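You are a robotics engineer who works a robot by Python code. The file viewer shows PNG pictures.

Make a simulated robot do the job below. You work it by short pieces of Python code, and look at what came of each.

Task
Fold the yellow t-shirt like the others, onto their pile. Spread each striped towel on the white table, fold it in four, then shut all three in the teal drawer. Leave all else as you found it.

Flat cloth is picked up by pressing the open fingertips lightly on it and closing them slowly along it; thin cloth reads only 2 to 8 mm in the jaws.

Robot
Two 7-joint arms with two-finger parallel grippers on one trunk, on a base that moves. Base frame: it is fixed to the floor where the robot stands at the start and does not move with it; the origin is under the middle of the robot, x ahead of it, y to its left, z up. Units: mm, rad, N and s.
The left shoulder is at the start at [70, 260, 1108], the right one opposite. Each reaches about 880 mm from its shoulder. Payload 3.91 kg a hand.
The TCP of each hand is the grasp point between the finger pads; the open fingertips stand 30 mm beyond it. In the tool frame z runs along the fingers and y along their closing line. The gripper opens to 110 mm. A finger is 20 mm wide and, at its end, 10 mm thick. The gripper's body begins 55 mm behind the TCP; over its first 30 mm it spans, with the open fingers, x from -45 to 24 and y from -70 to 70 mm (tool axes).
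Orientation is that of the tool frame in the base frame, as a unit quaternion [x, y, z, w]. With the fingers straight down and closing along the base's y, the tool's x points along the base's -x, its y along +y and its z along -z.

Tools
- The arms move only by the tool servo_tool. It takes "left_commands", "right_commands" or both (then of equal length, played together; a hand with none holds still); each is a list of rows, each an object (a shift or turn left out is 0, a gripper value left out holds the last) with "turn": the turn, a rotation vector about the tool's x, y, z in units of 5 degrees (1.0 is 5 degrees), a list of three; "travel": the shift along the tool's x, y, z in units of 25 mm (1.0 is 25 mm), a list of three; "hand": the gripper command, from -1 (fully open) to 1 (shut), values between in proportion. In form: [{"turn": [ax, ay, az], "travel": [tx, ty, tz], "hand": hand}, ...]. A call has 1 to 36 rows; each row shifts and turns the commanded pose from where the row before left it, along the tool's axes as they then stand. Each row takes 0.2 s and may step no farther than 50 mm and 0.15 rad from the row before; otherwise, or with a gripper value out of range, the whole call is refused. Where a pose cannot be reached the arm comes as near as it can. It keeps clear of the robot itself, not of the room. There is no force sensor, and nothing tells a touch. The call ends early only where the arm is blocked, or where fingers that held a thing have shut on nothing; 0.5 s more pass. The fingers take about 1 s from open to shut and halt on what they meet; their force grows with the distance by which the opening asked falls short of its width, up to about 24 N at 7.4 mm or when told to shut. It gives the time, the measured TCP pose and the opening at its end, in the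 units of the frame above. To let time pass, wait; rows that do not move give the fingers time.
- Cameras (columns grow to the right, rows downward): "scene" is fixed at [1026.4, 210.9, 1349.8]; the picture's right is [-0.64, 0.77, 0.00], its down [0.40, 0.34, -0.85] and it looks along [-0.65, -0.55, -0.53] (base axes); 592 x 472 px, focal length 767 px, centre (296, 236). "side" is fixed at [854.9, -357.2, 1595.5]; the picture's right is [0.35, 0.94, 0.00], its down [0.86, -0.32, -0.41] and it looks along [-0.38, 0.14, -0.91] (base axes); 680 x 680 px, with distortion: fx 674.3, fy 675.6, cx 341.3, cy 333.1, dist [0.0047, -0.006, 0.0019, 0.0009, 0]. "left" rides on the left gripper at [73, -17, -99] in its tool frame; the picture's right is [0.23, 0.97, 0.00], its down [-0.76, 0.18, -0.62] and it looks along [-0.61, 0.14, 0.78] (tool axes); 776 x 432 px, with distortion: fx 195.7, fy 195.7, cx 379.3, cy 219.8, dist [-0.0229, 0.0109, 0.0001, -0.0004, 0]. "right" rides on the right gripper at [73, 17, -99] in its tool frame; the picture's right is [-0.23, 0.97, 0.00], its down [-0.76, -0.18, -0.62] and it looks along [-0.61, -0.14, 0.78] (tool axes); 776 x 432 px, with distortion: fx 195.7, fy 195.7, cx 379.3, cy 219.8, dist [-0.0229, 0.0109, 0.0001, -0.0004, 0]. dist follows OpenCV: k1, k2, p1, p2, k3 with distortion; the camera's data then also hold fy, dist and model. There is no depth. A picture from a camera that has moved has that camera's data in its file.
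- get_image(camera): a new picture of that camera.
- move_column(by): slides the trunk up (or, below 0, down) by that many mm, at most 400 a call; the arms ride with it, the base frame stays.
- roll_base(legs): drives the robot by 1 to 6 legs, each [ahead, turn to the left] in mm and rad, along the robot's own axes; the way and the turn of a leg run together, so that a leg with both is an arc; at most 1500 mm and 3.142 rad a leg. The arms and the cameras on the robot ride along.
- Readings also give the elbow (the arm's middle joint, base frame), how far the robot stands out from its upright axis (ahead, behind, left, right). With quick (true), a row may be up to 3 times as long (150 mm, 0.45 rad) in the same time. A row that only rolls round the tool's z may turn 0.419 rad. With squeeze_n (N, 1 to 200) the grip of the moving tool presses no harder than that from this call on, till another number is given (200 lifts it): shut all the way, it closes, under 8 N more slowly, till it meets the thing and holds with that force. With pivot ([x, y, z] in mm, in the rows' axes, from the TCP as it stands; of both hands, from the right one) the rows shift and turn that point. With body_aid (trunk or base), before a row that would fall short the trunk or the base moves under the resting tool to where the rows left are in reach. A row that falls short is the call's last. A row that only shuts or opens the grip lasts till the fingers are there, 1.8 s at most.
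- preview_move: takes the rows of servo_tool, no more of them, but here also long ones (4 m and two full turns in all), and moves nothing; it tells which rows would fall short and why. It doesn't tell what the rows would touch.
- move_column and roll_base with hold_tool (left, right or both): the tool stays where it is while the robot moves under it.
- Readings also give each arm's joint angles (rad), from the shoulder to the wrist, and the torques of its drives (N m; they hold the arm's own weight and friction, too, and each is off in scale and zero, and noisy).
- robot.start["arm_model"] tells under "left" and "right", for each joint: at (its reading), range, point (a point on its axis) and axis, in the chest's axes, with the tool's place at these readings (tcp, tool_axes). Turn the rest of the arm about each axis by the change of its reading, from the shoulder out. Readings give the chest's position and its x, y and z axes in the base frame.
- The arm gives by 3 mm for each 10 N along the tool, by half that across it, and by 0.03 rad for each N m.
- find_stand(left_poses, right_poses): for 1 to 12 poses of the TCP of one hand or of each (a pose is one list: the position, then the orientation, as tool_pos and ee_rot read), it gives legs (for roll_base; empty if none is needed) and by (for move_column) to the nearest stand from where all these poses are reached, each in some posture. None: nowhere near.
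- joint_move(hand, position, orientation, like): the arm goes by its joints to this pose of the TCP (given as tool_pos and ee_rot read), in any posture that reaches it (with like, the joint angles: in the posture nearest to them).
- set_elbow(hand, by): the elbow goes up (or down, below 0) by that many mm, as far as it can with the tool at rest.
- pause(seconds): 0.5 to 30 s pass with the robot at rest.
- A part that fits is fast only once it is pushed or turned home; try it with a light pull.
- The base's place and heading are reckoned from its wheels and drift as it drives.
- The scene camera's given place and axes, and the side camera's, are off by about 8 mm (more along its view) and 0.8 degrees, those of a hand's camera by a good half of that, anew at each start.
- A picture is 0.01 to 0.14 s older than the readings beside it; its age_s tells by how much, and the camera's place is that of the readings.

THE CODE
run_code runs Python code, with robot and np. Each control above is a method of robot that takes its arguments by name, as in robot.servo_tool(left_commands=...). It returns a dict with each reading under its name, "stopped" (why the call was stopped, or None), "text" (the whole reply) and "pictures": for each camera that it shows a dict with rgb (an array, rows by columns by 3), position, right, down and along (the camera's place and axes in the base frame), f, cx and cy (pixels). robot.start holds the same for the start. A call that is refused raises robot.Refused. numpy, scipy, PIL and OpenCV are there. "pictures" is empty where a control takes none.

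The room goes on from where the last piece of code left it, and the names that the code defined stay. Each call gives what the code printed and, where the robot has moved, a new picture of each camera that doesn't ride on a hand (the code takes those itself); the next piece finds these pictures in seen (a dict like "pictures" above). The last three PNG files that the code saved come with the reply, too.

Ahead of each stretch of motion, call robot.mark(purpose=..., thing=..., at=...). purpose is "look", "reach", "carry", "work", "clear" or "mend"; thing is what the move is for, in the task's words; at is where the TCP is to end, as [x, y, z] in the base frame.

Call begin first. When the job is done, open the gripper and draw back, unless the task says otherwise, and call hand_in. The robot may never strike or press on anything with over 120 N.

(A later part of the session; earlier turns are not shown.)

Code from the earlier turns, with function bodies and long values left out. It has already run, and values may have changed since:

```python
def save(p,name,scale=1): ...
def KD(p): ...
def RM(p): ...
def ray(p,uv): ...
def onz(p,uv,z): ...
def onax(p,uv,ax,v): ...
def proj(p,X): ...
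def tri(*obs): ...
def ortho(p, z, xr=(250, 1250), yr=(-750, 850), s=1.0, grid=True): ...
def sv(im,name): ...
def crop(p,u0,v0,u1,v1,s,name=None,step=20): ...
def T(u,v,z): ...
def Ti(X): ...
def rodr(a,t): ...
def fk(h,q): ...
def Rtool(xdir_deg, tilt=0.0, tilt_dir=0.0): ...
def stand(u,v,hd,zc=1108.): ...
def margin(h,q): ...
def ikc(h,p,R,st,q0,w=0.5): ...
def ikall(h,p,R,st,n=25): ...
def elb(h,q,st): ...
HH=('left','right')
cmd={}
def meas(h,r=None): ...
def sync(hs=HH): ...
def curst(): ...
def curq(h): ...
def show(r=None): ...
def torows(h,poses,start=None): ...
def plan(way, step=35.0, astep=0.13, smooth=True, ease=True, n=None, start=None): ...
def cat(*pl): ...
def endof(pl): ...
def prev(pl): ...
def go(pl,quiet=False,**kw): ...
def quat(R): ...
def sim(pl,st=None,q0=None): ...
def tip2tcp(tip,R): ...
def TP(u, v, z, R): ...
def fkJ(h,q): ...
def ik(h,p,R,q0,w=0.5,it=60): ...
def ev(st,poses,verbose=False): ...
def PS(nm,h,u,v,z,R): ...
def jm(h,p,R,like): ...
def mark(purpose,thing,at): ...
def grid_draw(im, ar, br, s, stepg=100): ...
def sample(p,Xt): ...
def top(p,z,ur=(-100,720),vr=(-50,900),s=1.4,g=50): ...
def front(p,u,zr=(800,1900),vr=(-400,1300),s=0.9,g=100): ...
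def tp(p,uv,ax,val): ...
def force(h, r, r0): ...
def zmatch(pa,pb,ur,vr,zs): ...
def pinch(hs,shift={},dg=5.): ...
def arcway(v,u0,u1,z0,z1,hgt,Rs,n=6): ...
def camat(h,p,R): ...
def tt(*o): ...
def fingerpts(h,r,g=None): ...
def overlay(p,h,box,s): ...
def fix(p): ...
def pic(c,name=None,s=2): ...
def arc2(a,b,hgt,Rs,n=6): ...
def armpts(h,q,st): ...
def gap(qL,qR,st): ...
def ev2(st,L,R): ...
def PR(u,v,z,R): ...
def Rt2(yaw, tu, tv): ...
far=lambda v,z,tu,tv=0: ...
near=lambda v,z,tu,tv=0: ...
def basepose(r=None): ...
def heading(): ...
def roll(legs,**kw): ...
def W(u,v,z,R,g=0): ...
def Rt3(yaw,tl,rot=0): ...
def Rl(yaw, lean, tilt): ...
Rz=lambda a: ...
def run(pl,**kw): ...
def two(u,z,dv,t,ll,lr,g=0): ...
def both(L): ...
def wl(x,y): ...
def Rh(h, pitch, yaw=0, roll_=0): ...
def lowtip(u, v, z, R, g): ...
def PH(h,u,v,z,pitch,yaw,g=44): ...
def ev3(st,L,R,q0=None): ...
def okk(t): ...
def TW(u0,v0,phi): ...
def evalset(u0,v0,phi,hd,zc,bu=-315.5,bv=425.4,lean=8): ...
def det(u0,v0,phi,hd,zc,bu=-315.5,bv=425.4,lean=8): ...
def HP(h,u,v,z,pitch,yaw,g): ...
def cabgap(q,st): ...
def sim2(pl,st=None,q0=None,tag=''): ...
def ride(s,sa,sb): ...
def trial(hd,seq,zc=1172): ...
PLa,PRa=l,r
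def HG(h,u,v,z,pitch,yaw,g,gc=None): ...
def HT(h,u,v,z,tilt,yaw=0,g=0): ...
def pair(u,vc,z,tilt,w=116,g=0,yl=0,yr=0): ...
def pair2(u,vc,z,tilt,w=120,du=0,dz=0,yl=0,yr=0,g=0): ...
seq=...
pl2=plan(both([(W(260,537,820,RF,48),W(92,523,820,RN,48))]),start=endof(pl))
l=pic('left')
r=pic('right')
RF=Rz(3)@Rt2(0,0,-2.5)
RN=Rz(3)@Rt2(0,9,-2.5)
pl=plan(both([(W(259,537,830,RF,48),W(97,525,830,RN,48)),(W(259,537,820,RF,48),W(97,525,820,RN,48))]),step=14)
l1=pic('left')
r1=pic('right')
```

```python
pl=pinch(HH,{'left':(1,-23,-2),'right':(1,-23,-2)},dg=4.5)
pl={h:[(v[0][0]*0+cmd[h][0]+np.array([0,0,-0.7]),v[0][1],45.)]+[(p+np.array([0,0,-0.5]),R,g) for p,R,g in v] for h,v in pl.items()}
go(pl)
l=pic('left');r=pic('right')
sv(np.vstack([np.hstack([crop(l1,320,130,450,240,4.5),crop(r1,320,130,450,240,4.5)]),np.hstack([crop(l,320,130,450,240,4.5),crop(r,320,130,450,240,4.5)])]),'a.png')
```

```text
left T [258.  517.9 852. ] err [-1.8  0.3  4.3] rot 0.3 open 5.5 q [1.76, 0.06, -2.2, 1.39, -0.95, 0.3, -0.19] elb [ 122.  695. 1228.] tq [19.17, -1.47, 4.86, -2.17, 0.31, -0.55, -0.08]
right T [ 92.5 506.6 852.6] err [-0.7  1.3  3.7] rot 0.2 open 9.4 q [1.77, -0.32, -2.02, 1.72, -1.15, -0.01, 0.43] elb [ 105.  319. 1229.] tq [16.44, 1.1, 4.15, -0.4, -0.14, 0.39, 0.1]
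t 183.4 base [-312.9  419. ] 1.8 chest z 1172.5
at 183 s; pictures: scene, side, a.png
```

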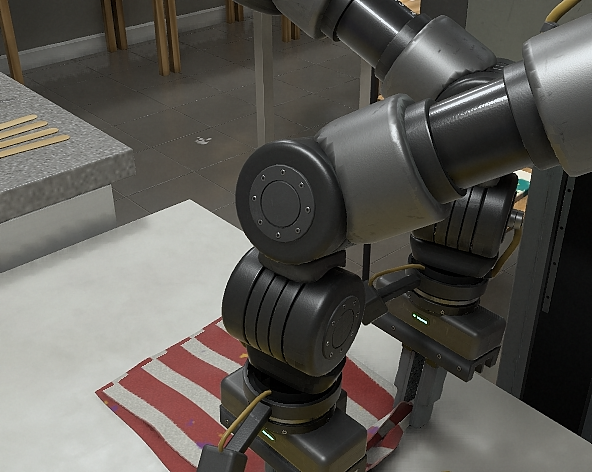

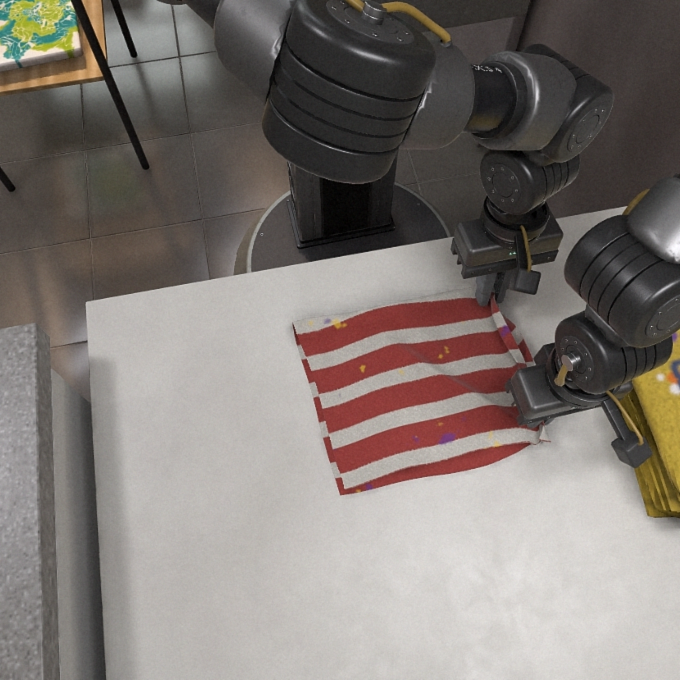

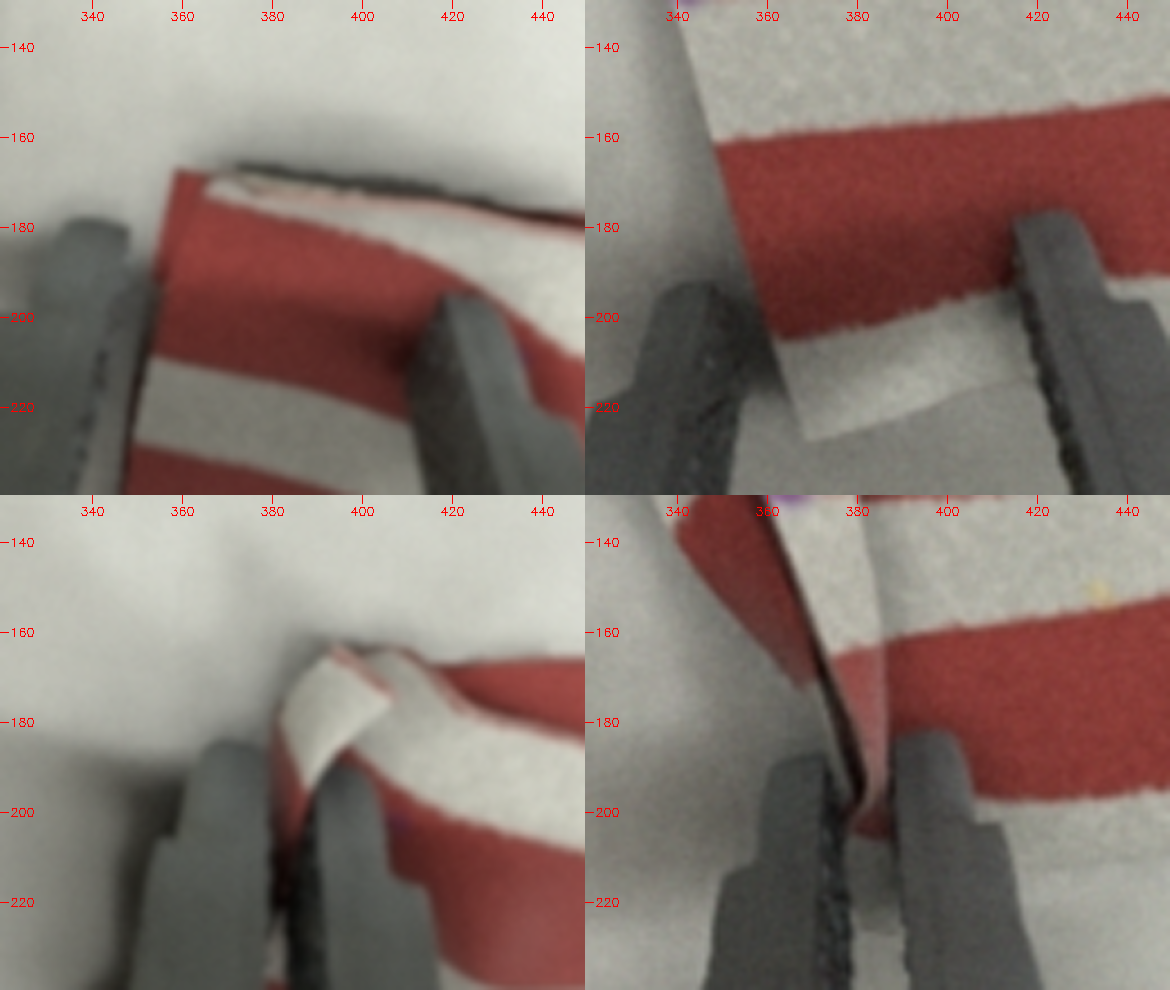

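```python
RF1=Rz(3)@Rt2(0,0,0);RN1=Rz(3)@Rt2(0,9,0)
seq=[(W(260,512,850,RF),W(98,500,850,RN)),(W(262,480,898,RF1),W(100,467,898,RN1)),(W(264,438,925,RF1),W(102,425,925,RN1))]
mark('work','red striped towel',seq[-1][1][0])
pl=plan(both(seq),step=22);sim2(pl);run(pl)
l=pic('left');r=pic('right');save(l,'a.png',1.4);save(r,'b.png',1.4);sc=pic('scene');crop(sc,60,220,480,472,2.6,'c.png')
```

```text
cab 190 gap 37 | l e0 m0.25(j2) [1.92, -0.15, -2.14, 1.2, -1.1, 0.54, -0.17] elb[101, 614, 1285] | r e0 m0.10(j2) [2.04, -0.05, -1.95, 2.07, -1.08, 0.1, 0.48] elb[101, 221, 1333]
preview 8 rows: every row is in reach
left T [263.2 438.4 956.1] err [-0.8  0.4  1.1] rot 0.4 open 4.8 q [1.92, -0.14, -2.12, 1.23, -1.1, 0.52, -0.16] elb [ 103.  617. 1287.] tq [21.49, 1.55, 5.19, -3.89, 0.1, -0.56, -0.12]
right T [ 97.1 425.4 955.8] err [-0.2  0.6 -0.4] rot 0.1 open 3.5 q [1.98, -0.03, -1.87, 2.06, -1.18, 0.07, 0.48] elb [ 112.  216. 1314.] tq [18.43, 2.27, 5.4, -1.46, -0.11, 0.13, 0.06]
t 185.5 base [-312.9  419. ] 1.8 chest z 1173.6
at 186 s; pictures: scene, side, a.png, b.png, c.png
```

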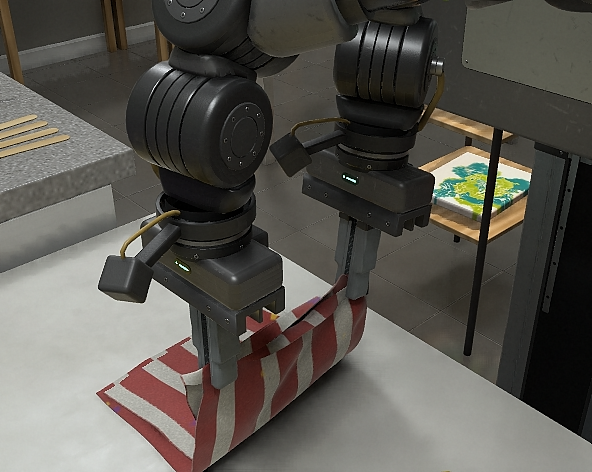

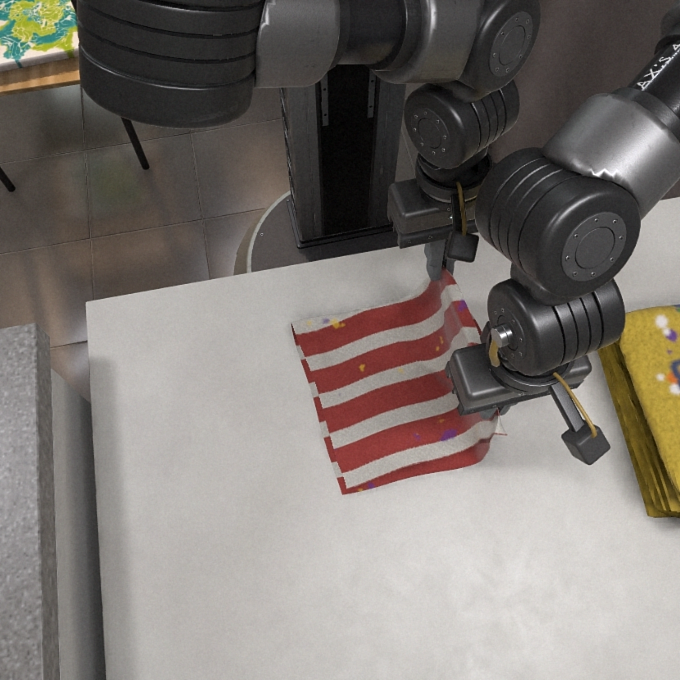

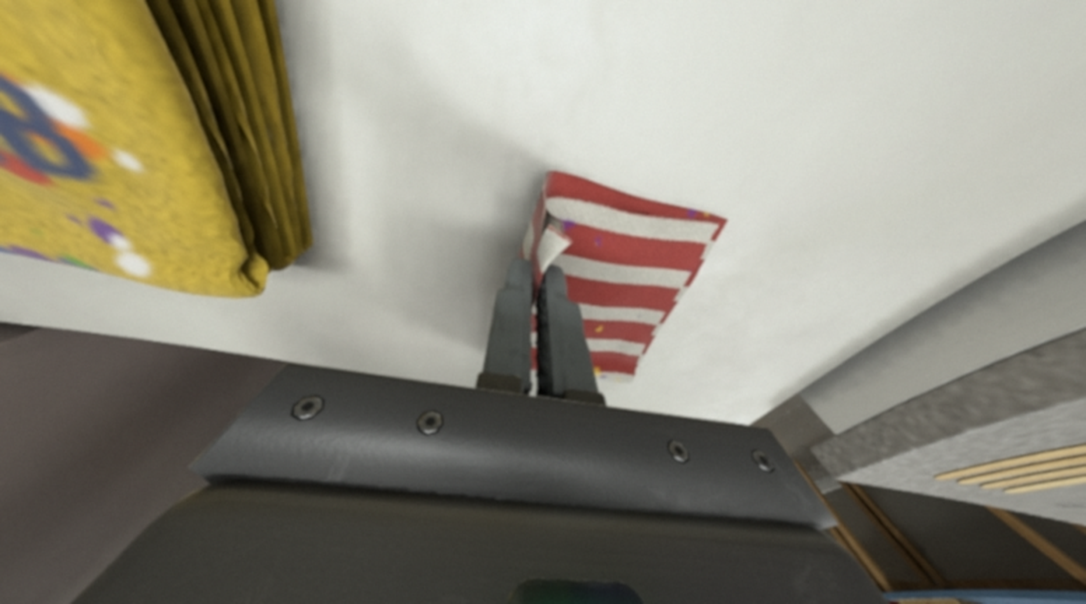

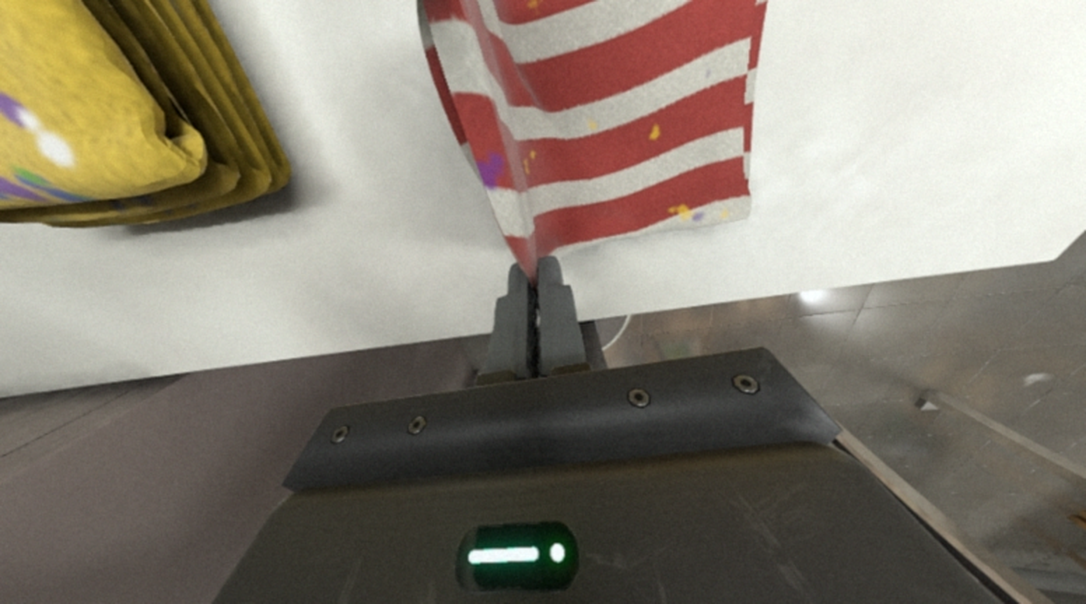

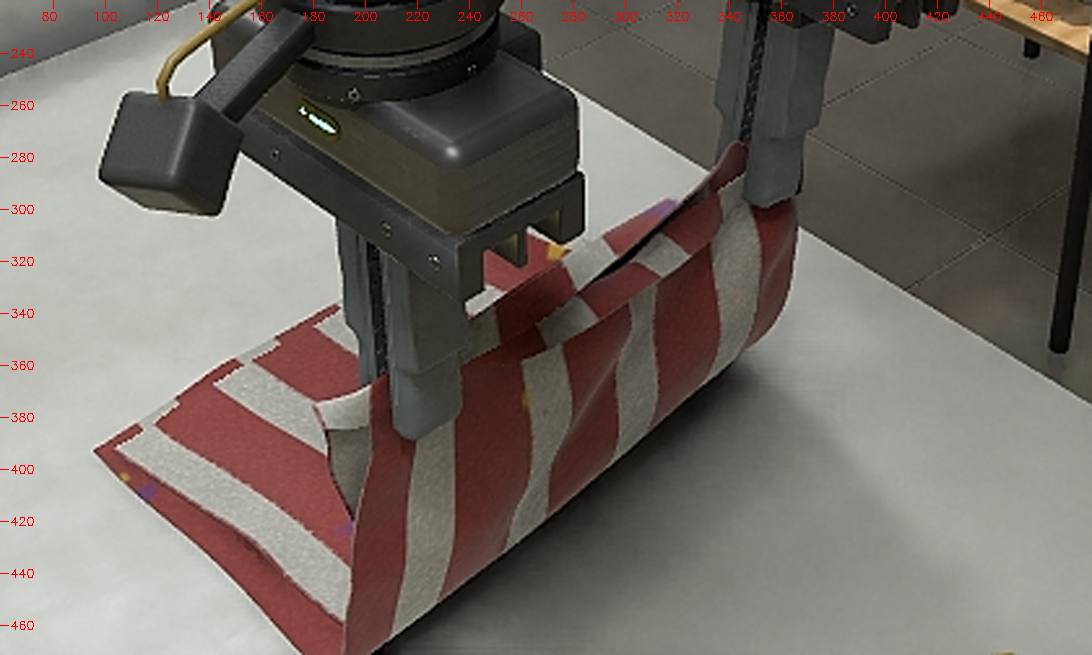

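```python
for hd in (-8,-11,-14,-17):
    st=stand(-312.9,419,hd,1173)
    print(hd,'land',ev2(st,PR(270,300,834,RF1),PR(106,280,834,RN1)),'green',[ev3(st,PH('left',598,355,1215,30,yl,4),PH('right',595,115,1222,29,yr,4)) for yl,yr in ((-12,0),(-20,-8))])
sv(front(PRa,578,zr=(1150,1450),vr=(50,450),s=2,g=50),'a.png')
```

```text
-8 land (0.11, 0.4, 39) green [([(0.25, 0.25), (0.23, 0.35)], [145.0, 536.0, 1124.0]), ([(0.23, 0.29), (0.17, 0.02)], [149.0, 548.0, 1119.0])]
-11 land (0.21, 0.41, 41) green [([(0.48, 0.4), -12], [168.0, 562.0, 1124.0]), ([(0.53, 0.46), -17], [172.0, 581.0, 1115.0])]
-14 land (0.3, 0.4, 41) green [([(0.67, 0.53), -26], [188.0, 583.0, 1131.0]), ([(0.71, 0.59), -31], [190.0, 604.0, 1119.0])]
-17 land (0.38, 0.39, 41) green [([(0.8, 0.63), -37], [204.0, 597.0, 1135.0]), ([(0.84, 0.66), -42], [205.0, 619.0, 1122.0])]
at 186 s; pictures: a.png
```

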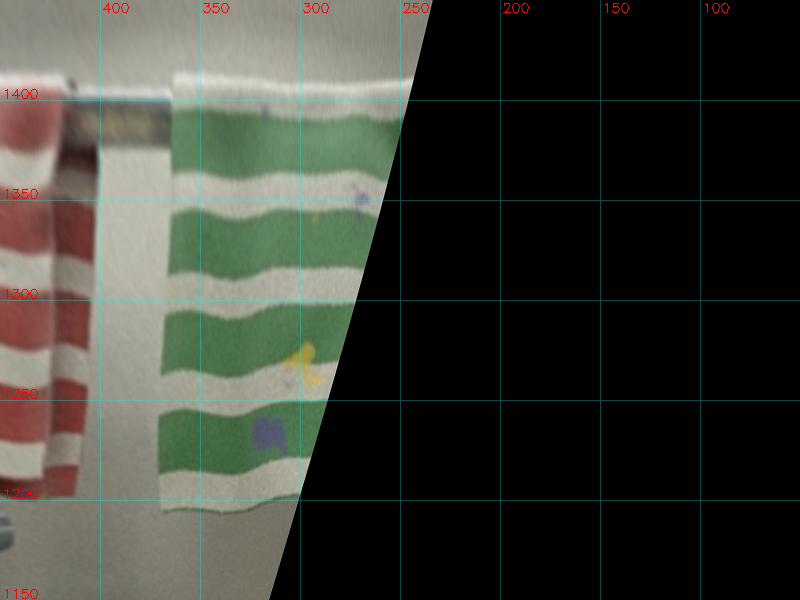

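```python
mark('work','red striped towel',TP(106,284,840,RN1))
roll([[10,np.radians(-10)]],hold_tool='both');show()
seq=[(W(265,412,932,RF1),W(102,398,936,RN1)),(W(266,380,909,RF1),W(103,365,913,RN1)),(W(268,338,868,RF1),W(105,320,870,RN1)),(W(270,310,842,RF1),W(106,290,842,RN1))]
pl=plan(both(seq),step=20);sim2(pl);run(pl)
l=pic('left');r=pic('right');sc=pic('scene');crop(sc,60,220,480,472,2.6,'c.png')
sv(np.hstack([top(l,828,(40,340),(220,460),2.6,20),top(r,828,(40,340),(220,460),2.6,20)]),'a.png')
```

```text
left T [262.7 438.8 956.3] err [0. 0. 0.] rot 0.0 open 4.8 q [1.96, 0.14, -2.09, 1.54, -1.11, 0.39, 0.02] elb [ 157.  645. 1300.] tq [20.98, -0.75, 6.38, -2.99, 0.04, -0.53, -0.14]
right T [ 96.7 426.1 956.6] err [0. 0. 0.] rot 0.0 open 3.5 q [1.98, -0.19, -1.83, 1.92, -1.18, 0.12, 0.34] elb [  77.  206. 1309.] tq [18.48, 3.46, 6.38, -1.66, 0.11, -0.18, 0.13]
t 188.2 base [-305.6  419.2] -8.3 chest z 1171.9
 cab 213 gap 37 | l e0 m0.16(j2) [1.73, -0.24, -2.16, 1.01, -1.1, 0.45, -0.06] elb[140, 504, 1213] | r e0 m0.23(j2) [1.87, 0.09, -2.11, 2.13, -1.02, -0.16, 0.2] elb[90, 96, 1267]
preview 10 rows: every row is in reach
left T [269.6 309.6 871.8] err [-0.4 -0.4 -0.2] rot 0.3 open 4.8 q [1.74, -0.25, -2.18, 1.02, -1.08, 0.47, -0.04] elb [ 139.  502. 1216.] tq [22.47, 1.51, 4.73, -4.2, -0.06, -0.94, -0.1]
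right T [101.9 288.9 872.4] err [ 0.6 -0.9 -0.8] rot 0.2 open 3.5 q [1.8, 0.12, -2.03, 2.13, -1.11, -0.17, 0.18] elb [  92.   83. 1246.] tq [18.77, 0.38, 5.29, 1.06, 0.11, 0.2, 0.05]
t 190.6 base [-305.6  419.2] -8.3 chest z 1172.2
at 191 s; pictures: scene, side, c.png, a.png
```

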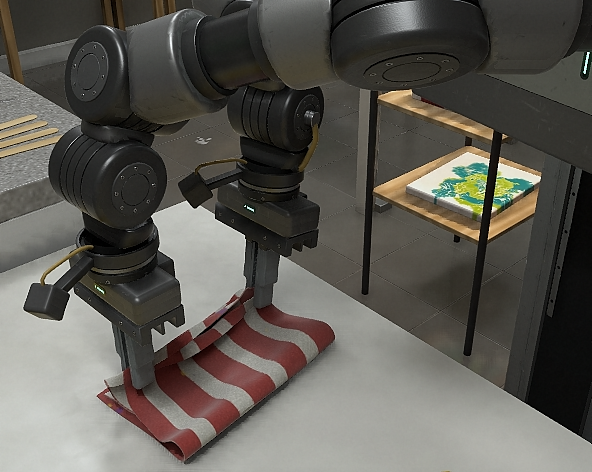

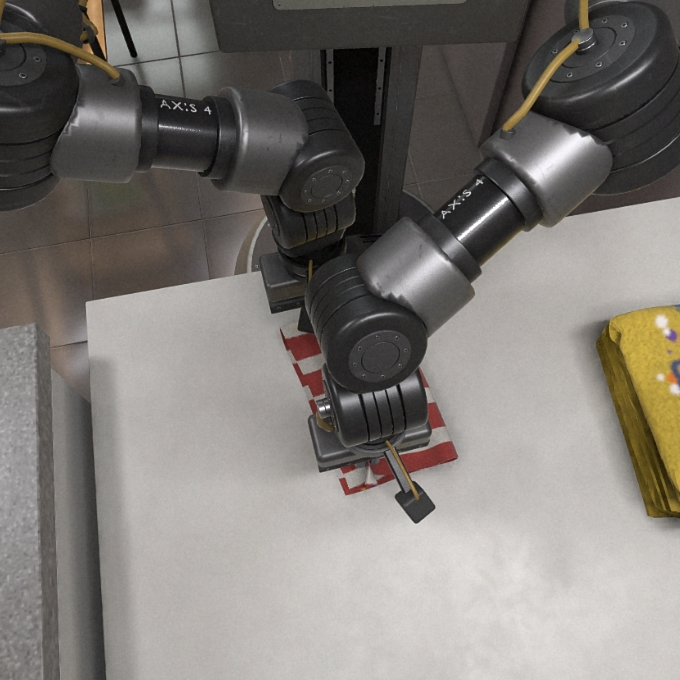

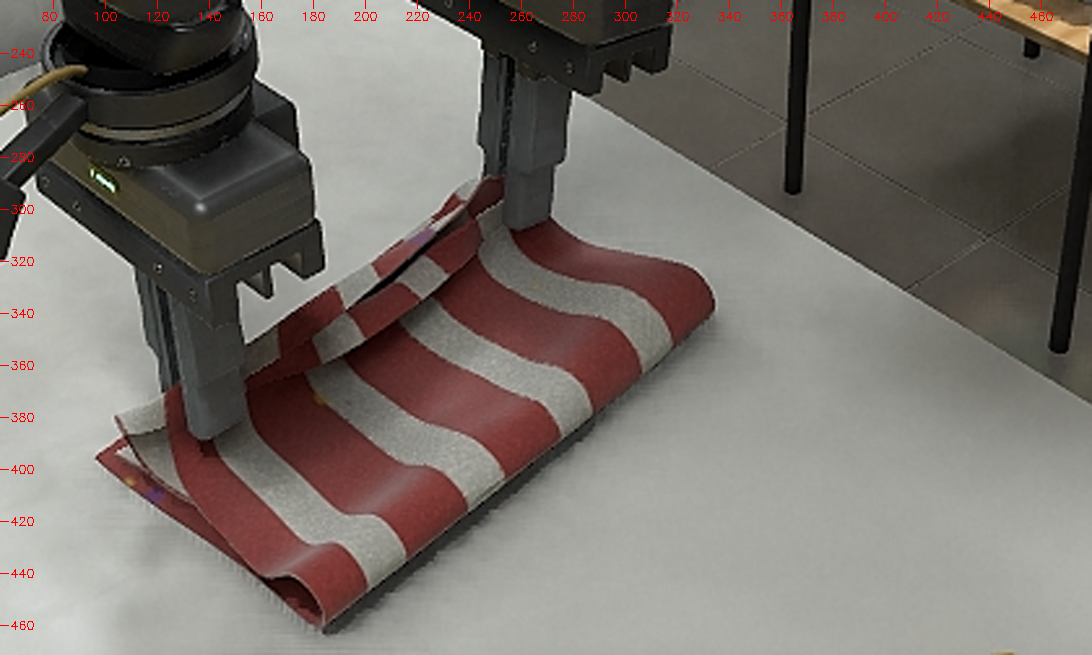

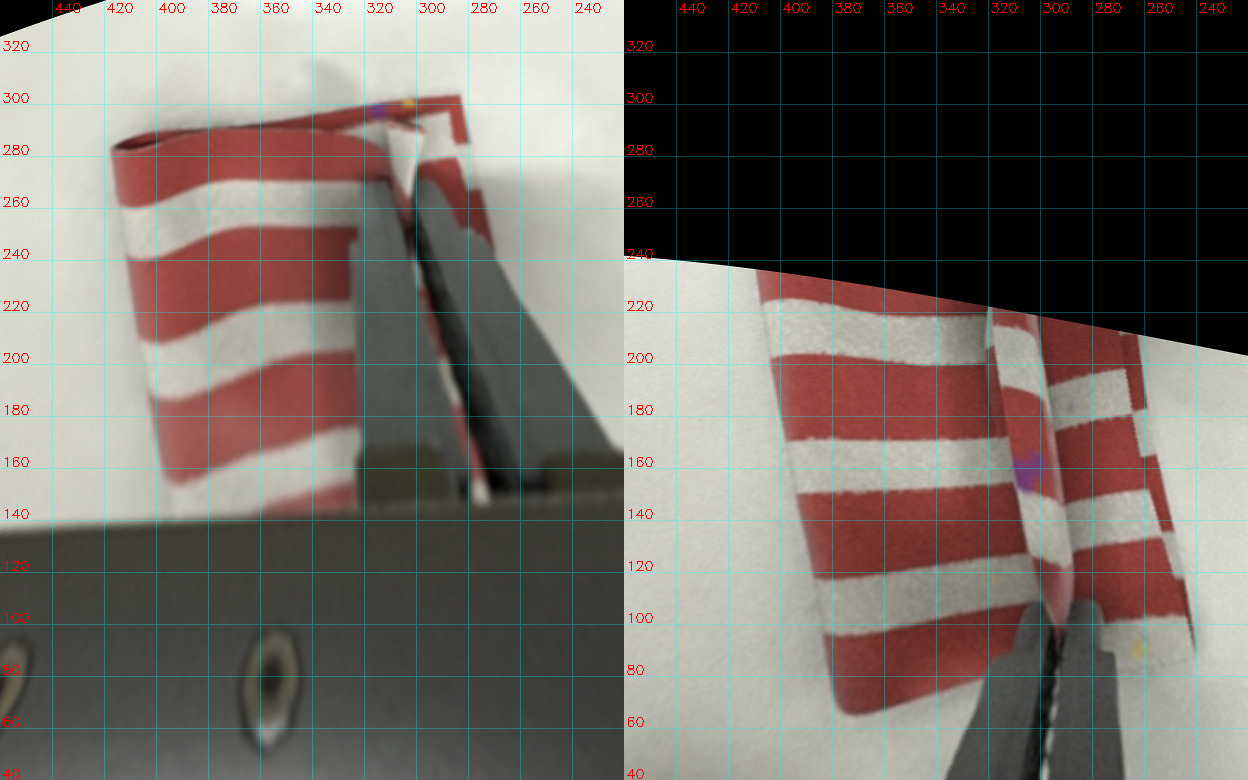

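```python
RF2=Rz(8)@Rt2(0,0,0);RN2=Rz(8)@Rt2(0,9,0)
Ls=[W(270,306,837,Rz(5)@Rt2(0,0,0)),W(271,304,835,RF2),W(271,301,835,RF2,12),W(272,295,835,RF2,24),W(272,293,835,RF2,25),W(273,282,836,RF2,25),W(274,270,839,RF2,25),W(274,266,852,RF2,25),W(272,275,885,RF2,28)]
Rs=[W(107,283,837,Rz(5)@Rt2(0,9,0)),W(108,277,835,RN2),W(108,273,835,RN2,12),W(109,267,835,RN2,24),W(109,265,835,RN2,25),W(110,253,835,RN2,25),W(112,240,838,RN2,25),W(112,232,852,RN2,25),W(110,232,885,RN2,28)]
pl={'left':Ls,'right':Rs};sim2(pl);assert prev(pl)
mark('work','red striped towel',Rs[1][0]);go({h:v[:2] for h,v in pl.items()},quiet=True)
mark('clear','red striped towel',Rs[-1][0]);go({h:v[2:] for h,v in pl.items()})
l=pic('left');r=pic('right');sc=pic('scene');crop(sc,60,220,480,472,2.6,'c.png')
sv(np.hstack([top(l,828,(40,340),(200,460),2.6,20),top(r,828,(40,340),(200,460),2.6,20)]),'a.png')
```

```text
cab 214 gap 30 | l e5 m0.02(j2) [1.79, -0.36, -2.21, 0.85, -1.13, 0.62, -0.0] elb[116, 464, 1231] | r e0 m0.29(j4) [1.95, 0.29, -2.08, 2.22, -1.04, -0.09, 0.0] elb[62, 23, 1296]
preview 9 rows: every row is in reach
left T [271.8 275.6 915.4] err [-0.2  0.6  0.4] rot 0.2 open 28.3 q [1.8, -0.36, -2.22, 0.87, -1.11, 0.62, 0.02] elb [ 116.  466. 1233.] tq [20.75, 0.88, 4.2, -3.78, -0.09, -0.23, -0.12]
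right T [104.8 232.  916.2] err [-0.5  0.6  0. ] rot 0.3 open 28.3 q [1.92, 0.3, -2.02, 2.22, -1.11, -0.09, 0.0] elb [  64.   18. 1284.] tq [19.02, -0.66, 5.39, -1.21, 0.06, -0.39, 0.2]
t 193.7 base [-305.6  419.2] -8.3 chest z 1172.2
at 194 s; pictures: scene, side, c.png, a.png
```

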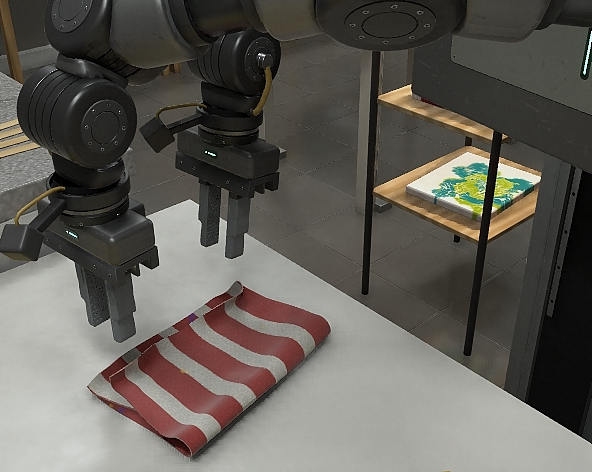

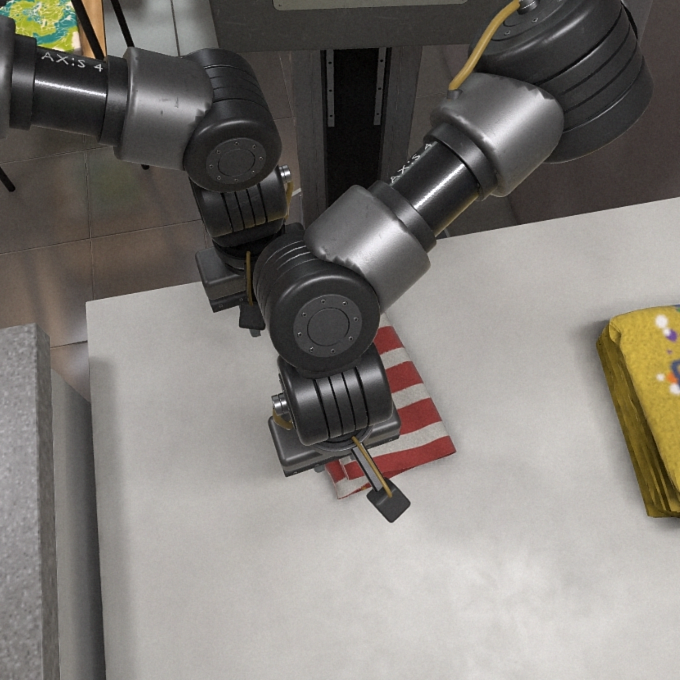

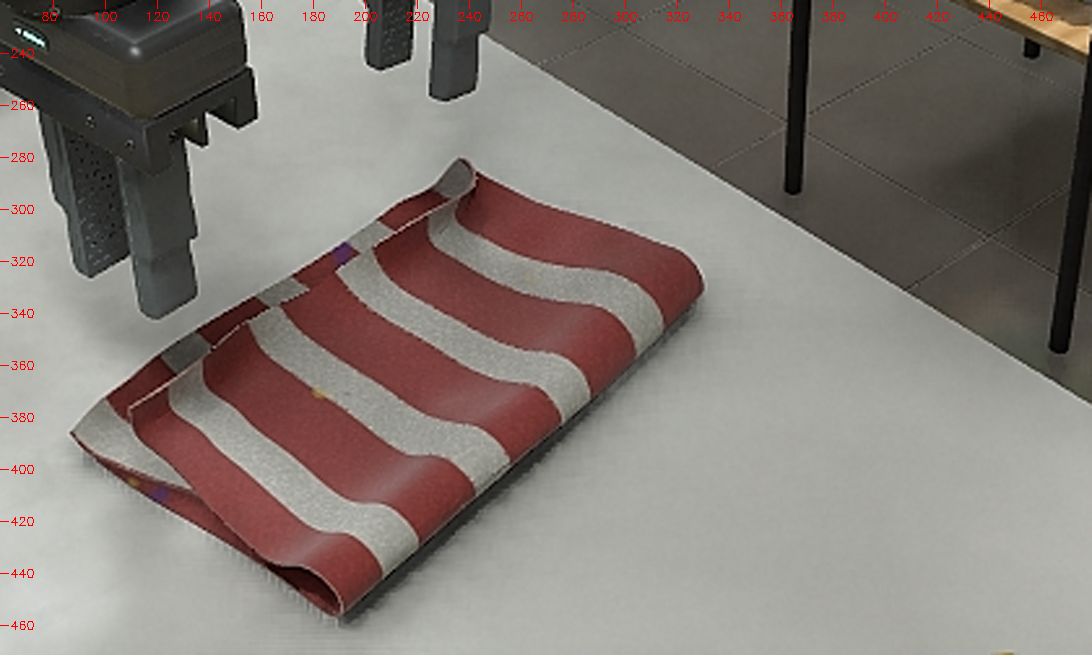

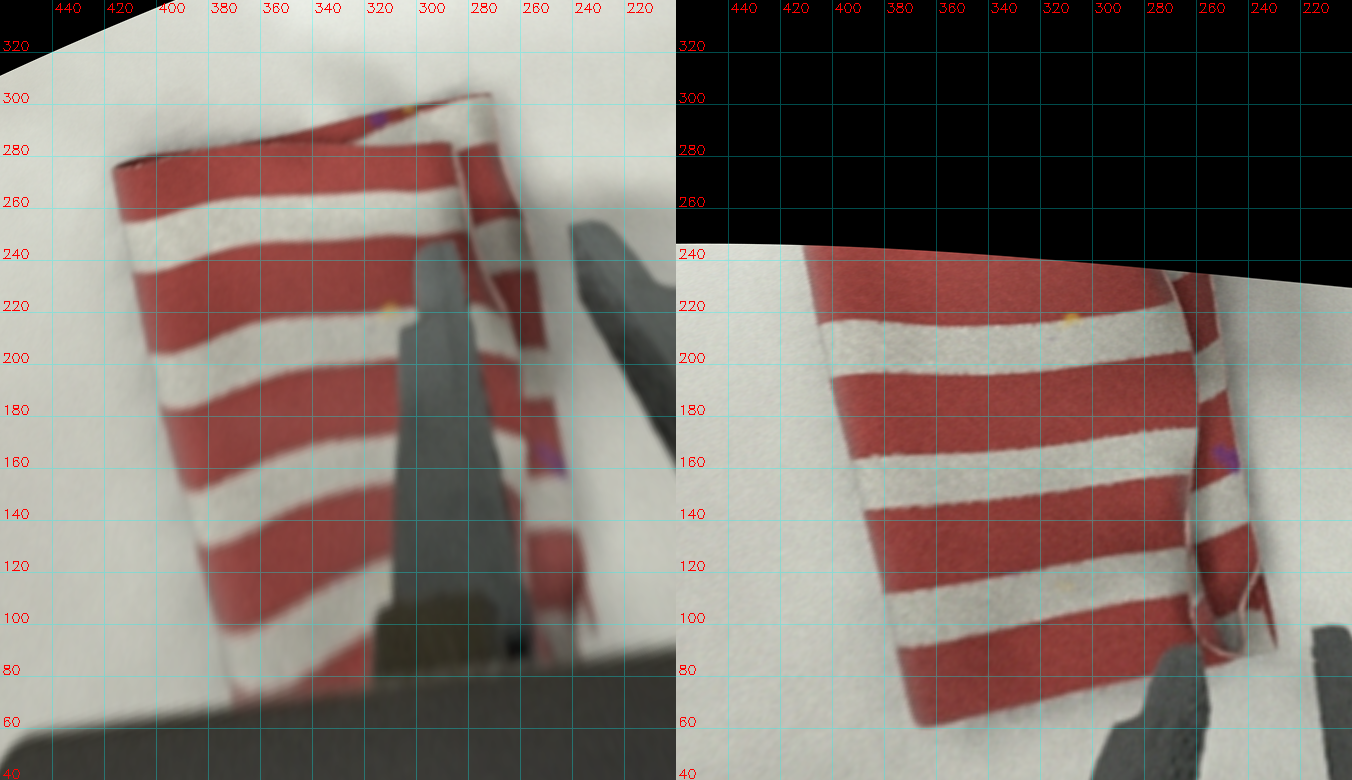

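```python
Rs_=Rtool(-80)
seq=[(W(290,370,950,Rt2(35,8,0),34),W(115,240,890,Rt2(-15,5,0),50)),(HT('left',370,440,1030,40,-15,40),W(165,262,880,Rtool(-60),85)),(HT('left',440,420,1100,75,-14,40),W(190,272,852,Rs_,100))]
pl=plan(both(seq),step=38);sim2(pl)
mark('reach','red striped towel',TP(190,270,826,Rs_));run(pl)
r=pic('right');sv(top(r,836,(40,340),(200,460),2.6,20),'a.png');sc=pic('scene');crop(sc,60,220,480,472,2.6,'c.png')
```

```text
cab 187 gap 41 | l e0 m0.10(j2) [2.02, 0.3, -2.12, 1.78, -0.71, -0.93, 1.2] elb[149, 707, 1317] | r e0 m0.30(j4) [1.83, 0.12, -2.09, 1.69, -1.06, 0.2, 1.24] elb[91, 83, 1253]
preview 17 rows: every row is in reach
left T [ 412.1  427.1 1107.4] err [ 0.2  0.1 -0.4] rot 0.3 open 41.2 q [1.92, 0.36, -1.97, 1.78, -0.76, -0.98, 1.09] elb [ 158.  725. 1287.] tq [21.0, -1.41, 8.32, -1.99, 0.85, -0.94, -0.05]
right T [189.8 272.2 882. ] err [-0.2  0.2  0. ] rot 0.3 open 98.4 q [1.76, 0.16, -1.97, 1.68, -1.18, 0.15, 1.19] elb [  93.   71. 1230.] tq [23.44, 0.37, 7.14, -0.9, -0.12, -0.12, 0.07]
t 197.5 base [-305.6  419.2] -8.3 chest z 1171.0
at 198 s; pictures: scene, side, a.png, c.png
```

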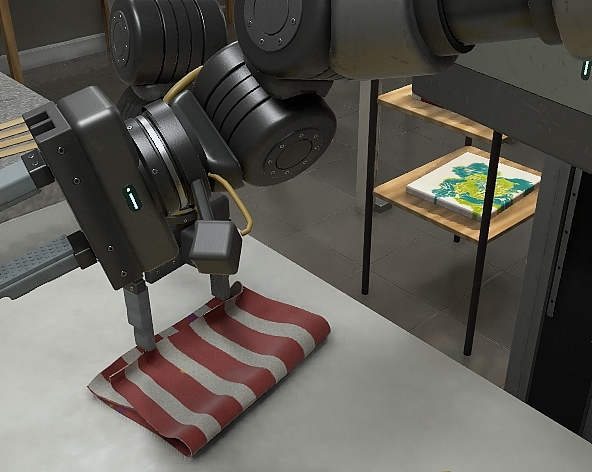

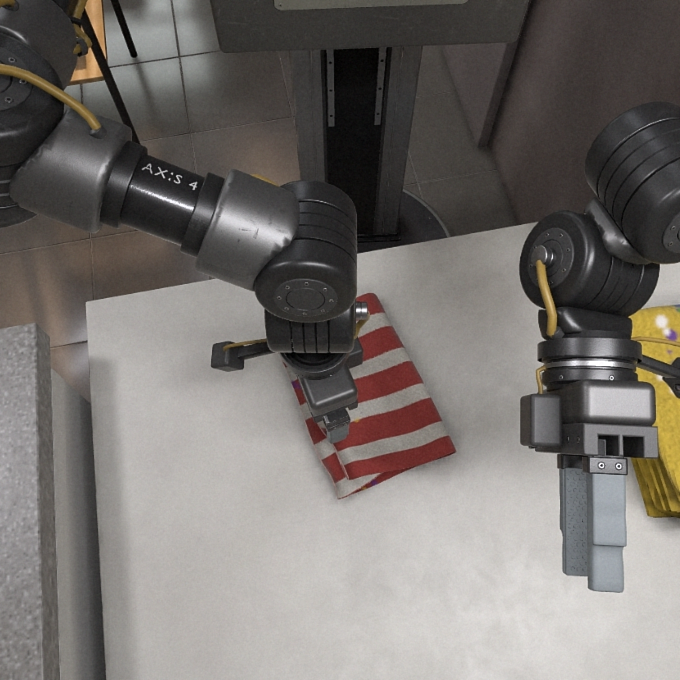

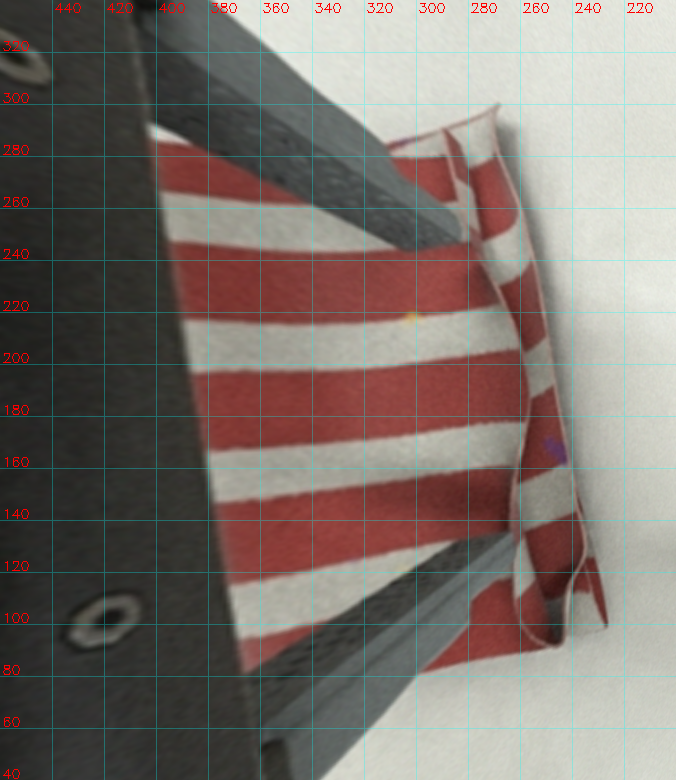

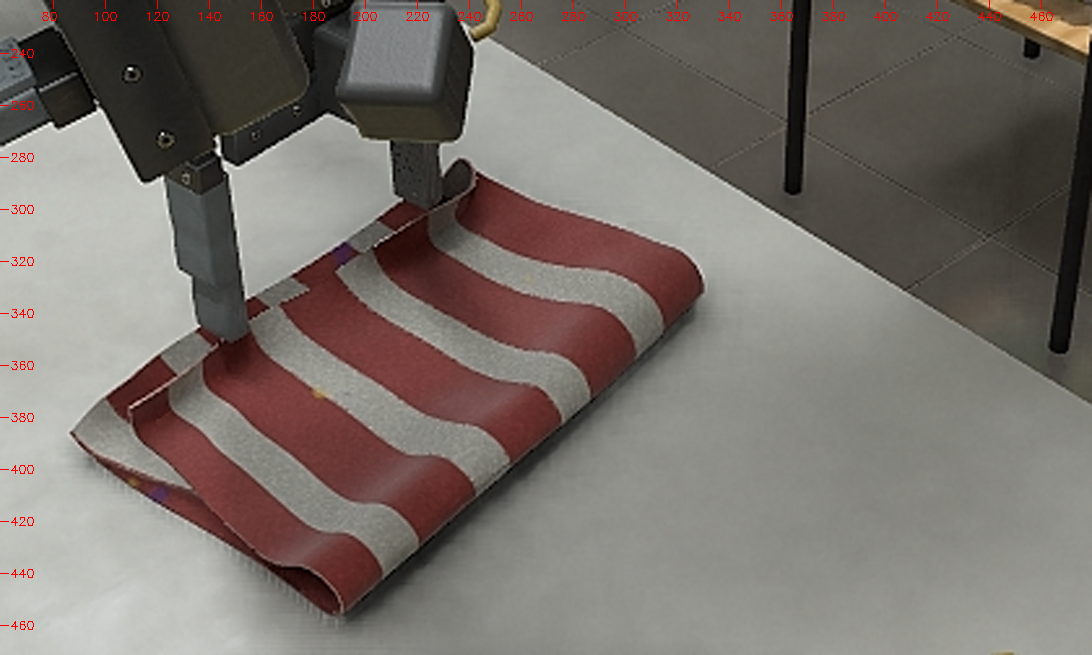

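```python
R_=[W(188,290,852,Rs_,100),W(187,294,840,Rs_,100),W(188,288,833,Rs_,100),W(189,279,831,Rs_,100),W(190,272,828,Rs_,100),W(190,269,825,Rs_,100)]
mark('work','red striped towel',R_[-1][0]);run({'right':R_})
r=pic('right');sv(top(r,830,(40,340),(200,460),2.6,20),'a.png');sc=pic('scene');crop(sc,60,220,480,472,2.6,'c.png')
```

```text
preview 6 rows: every row is in reach
left T [ 411.9  427.2 1107.5] err [ 0.   0.2 -0.3] rot 0.2 open 41.2 q [1.93, 0.36, -1.97, 1.78, -0.76, -0.98, 1.09] elb [ 158.  725. 1287.] tq [20.42, -1.32, 8.64, -2.62, 0.77, -1.01, -0.07]
right T [190.  269.  855.8] err [-0.   0.   0.8] rot 0.3 open 98.4 q [1.71, 0.16, -1.98, 1.65, -1.17, 0.1, 1.18] elb [  95.   70. 1210.] tq [22.28, 0.37, 5.93, -1.06, -0.11, -0.22, 0.1]
t 199.1 base [-305.6  419.2] -8.3 chest z 1171.0
at 199 s; pictures: scene, side, a.png, c.png
```

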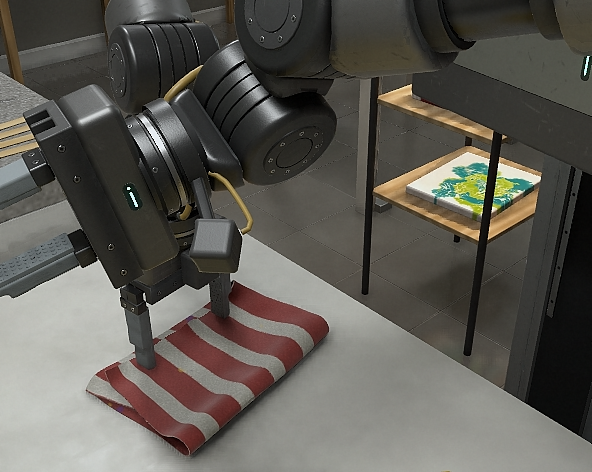

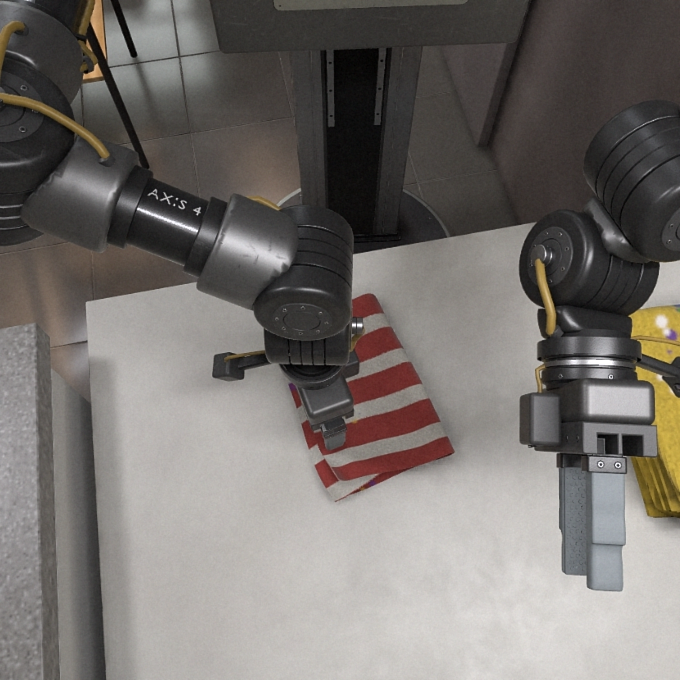

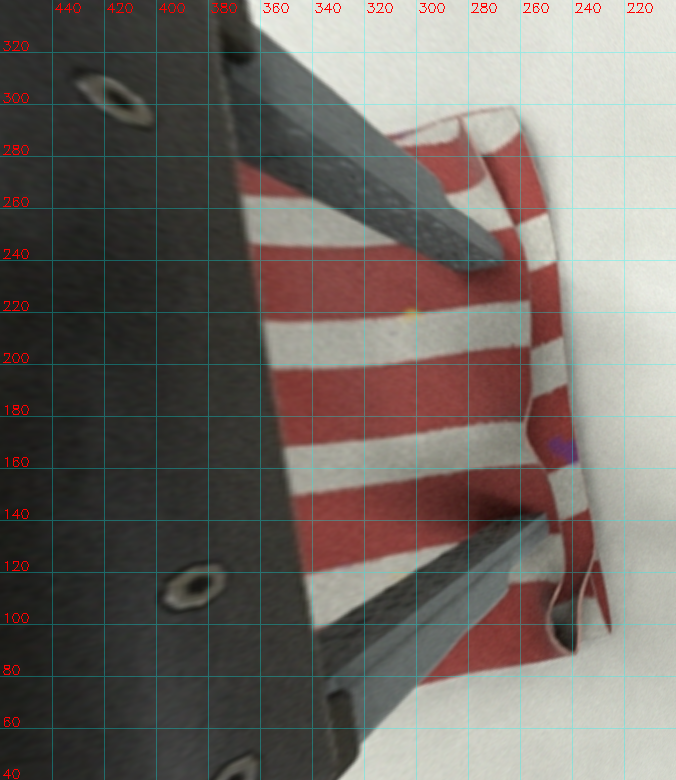

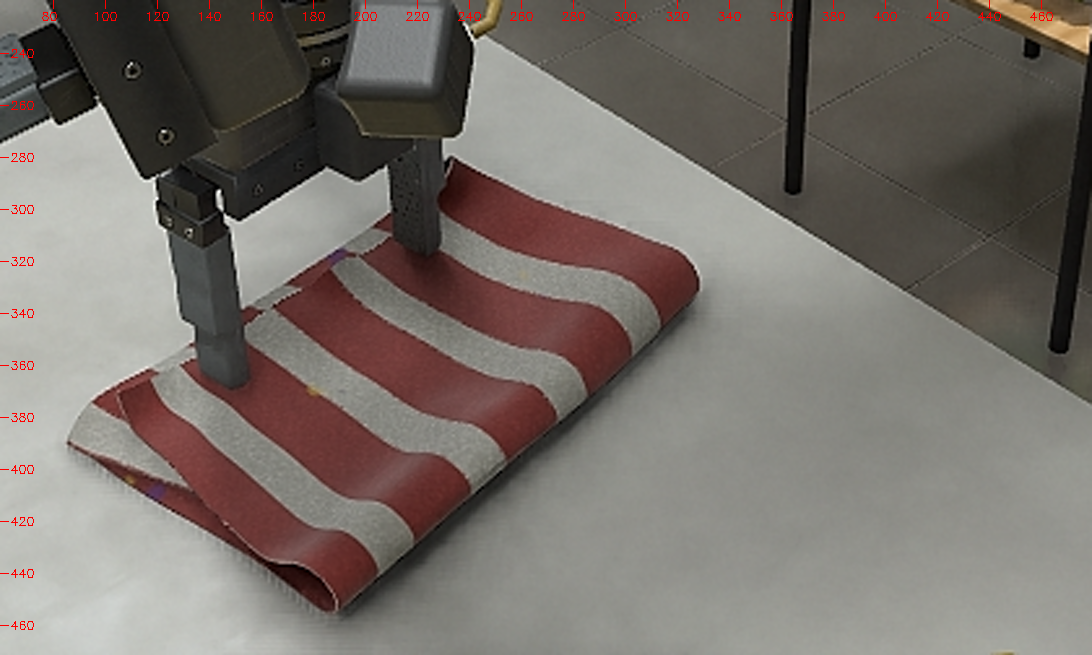

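```python
R_=[W(190,269,824,Rs_,100),W(189,260,824,Rs_,100),W(188,245,824,Rtool(-81),100),W(187,232,824,Rtool(-82),100)]
mark('carry','red striped towel',TP(180,70,824,Rtool(-91)));run({'right':R_})
r=pic('right');sv(top(r,830,(40,340),(160,420),2.6,20),'a.png');sc=pic('scene');crop(sc,20,220,440,472,2.6,'c.png')
```

```text
preview 4 rows: every row is in reach
left T [ 411.6  427.3 1107.5] err [-0.3  0.3 -0.3] rot 0.2 open 41.2 q [1.92, 0.36, -1.97, 1.78, -0.76, -0.98, 1.09] elb [ 158.  725. 1287.] tq [20.6, -1.63, 8.88, -1.98, 0.59, -0.97, -0.06]
right T [186.7 232.5 854.9] err [-0.3  0.5  0.9] rot 0.3 open 98.4 q [1.72, 0.24, -2.02, 1.7, -1.14, 0.09, 1.17] elb [  87.   39. 1215.] tq [21.74, -0.61, 5.51, -0.94, -0.28, -0.13, 0.03]
t 200.4 base [-305.6  419.2] -8.3 chest z 1171.8
at 200 s; pictures: scene, side, a.png, c.png
```

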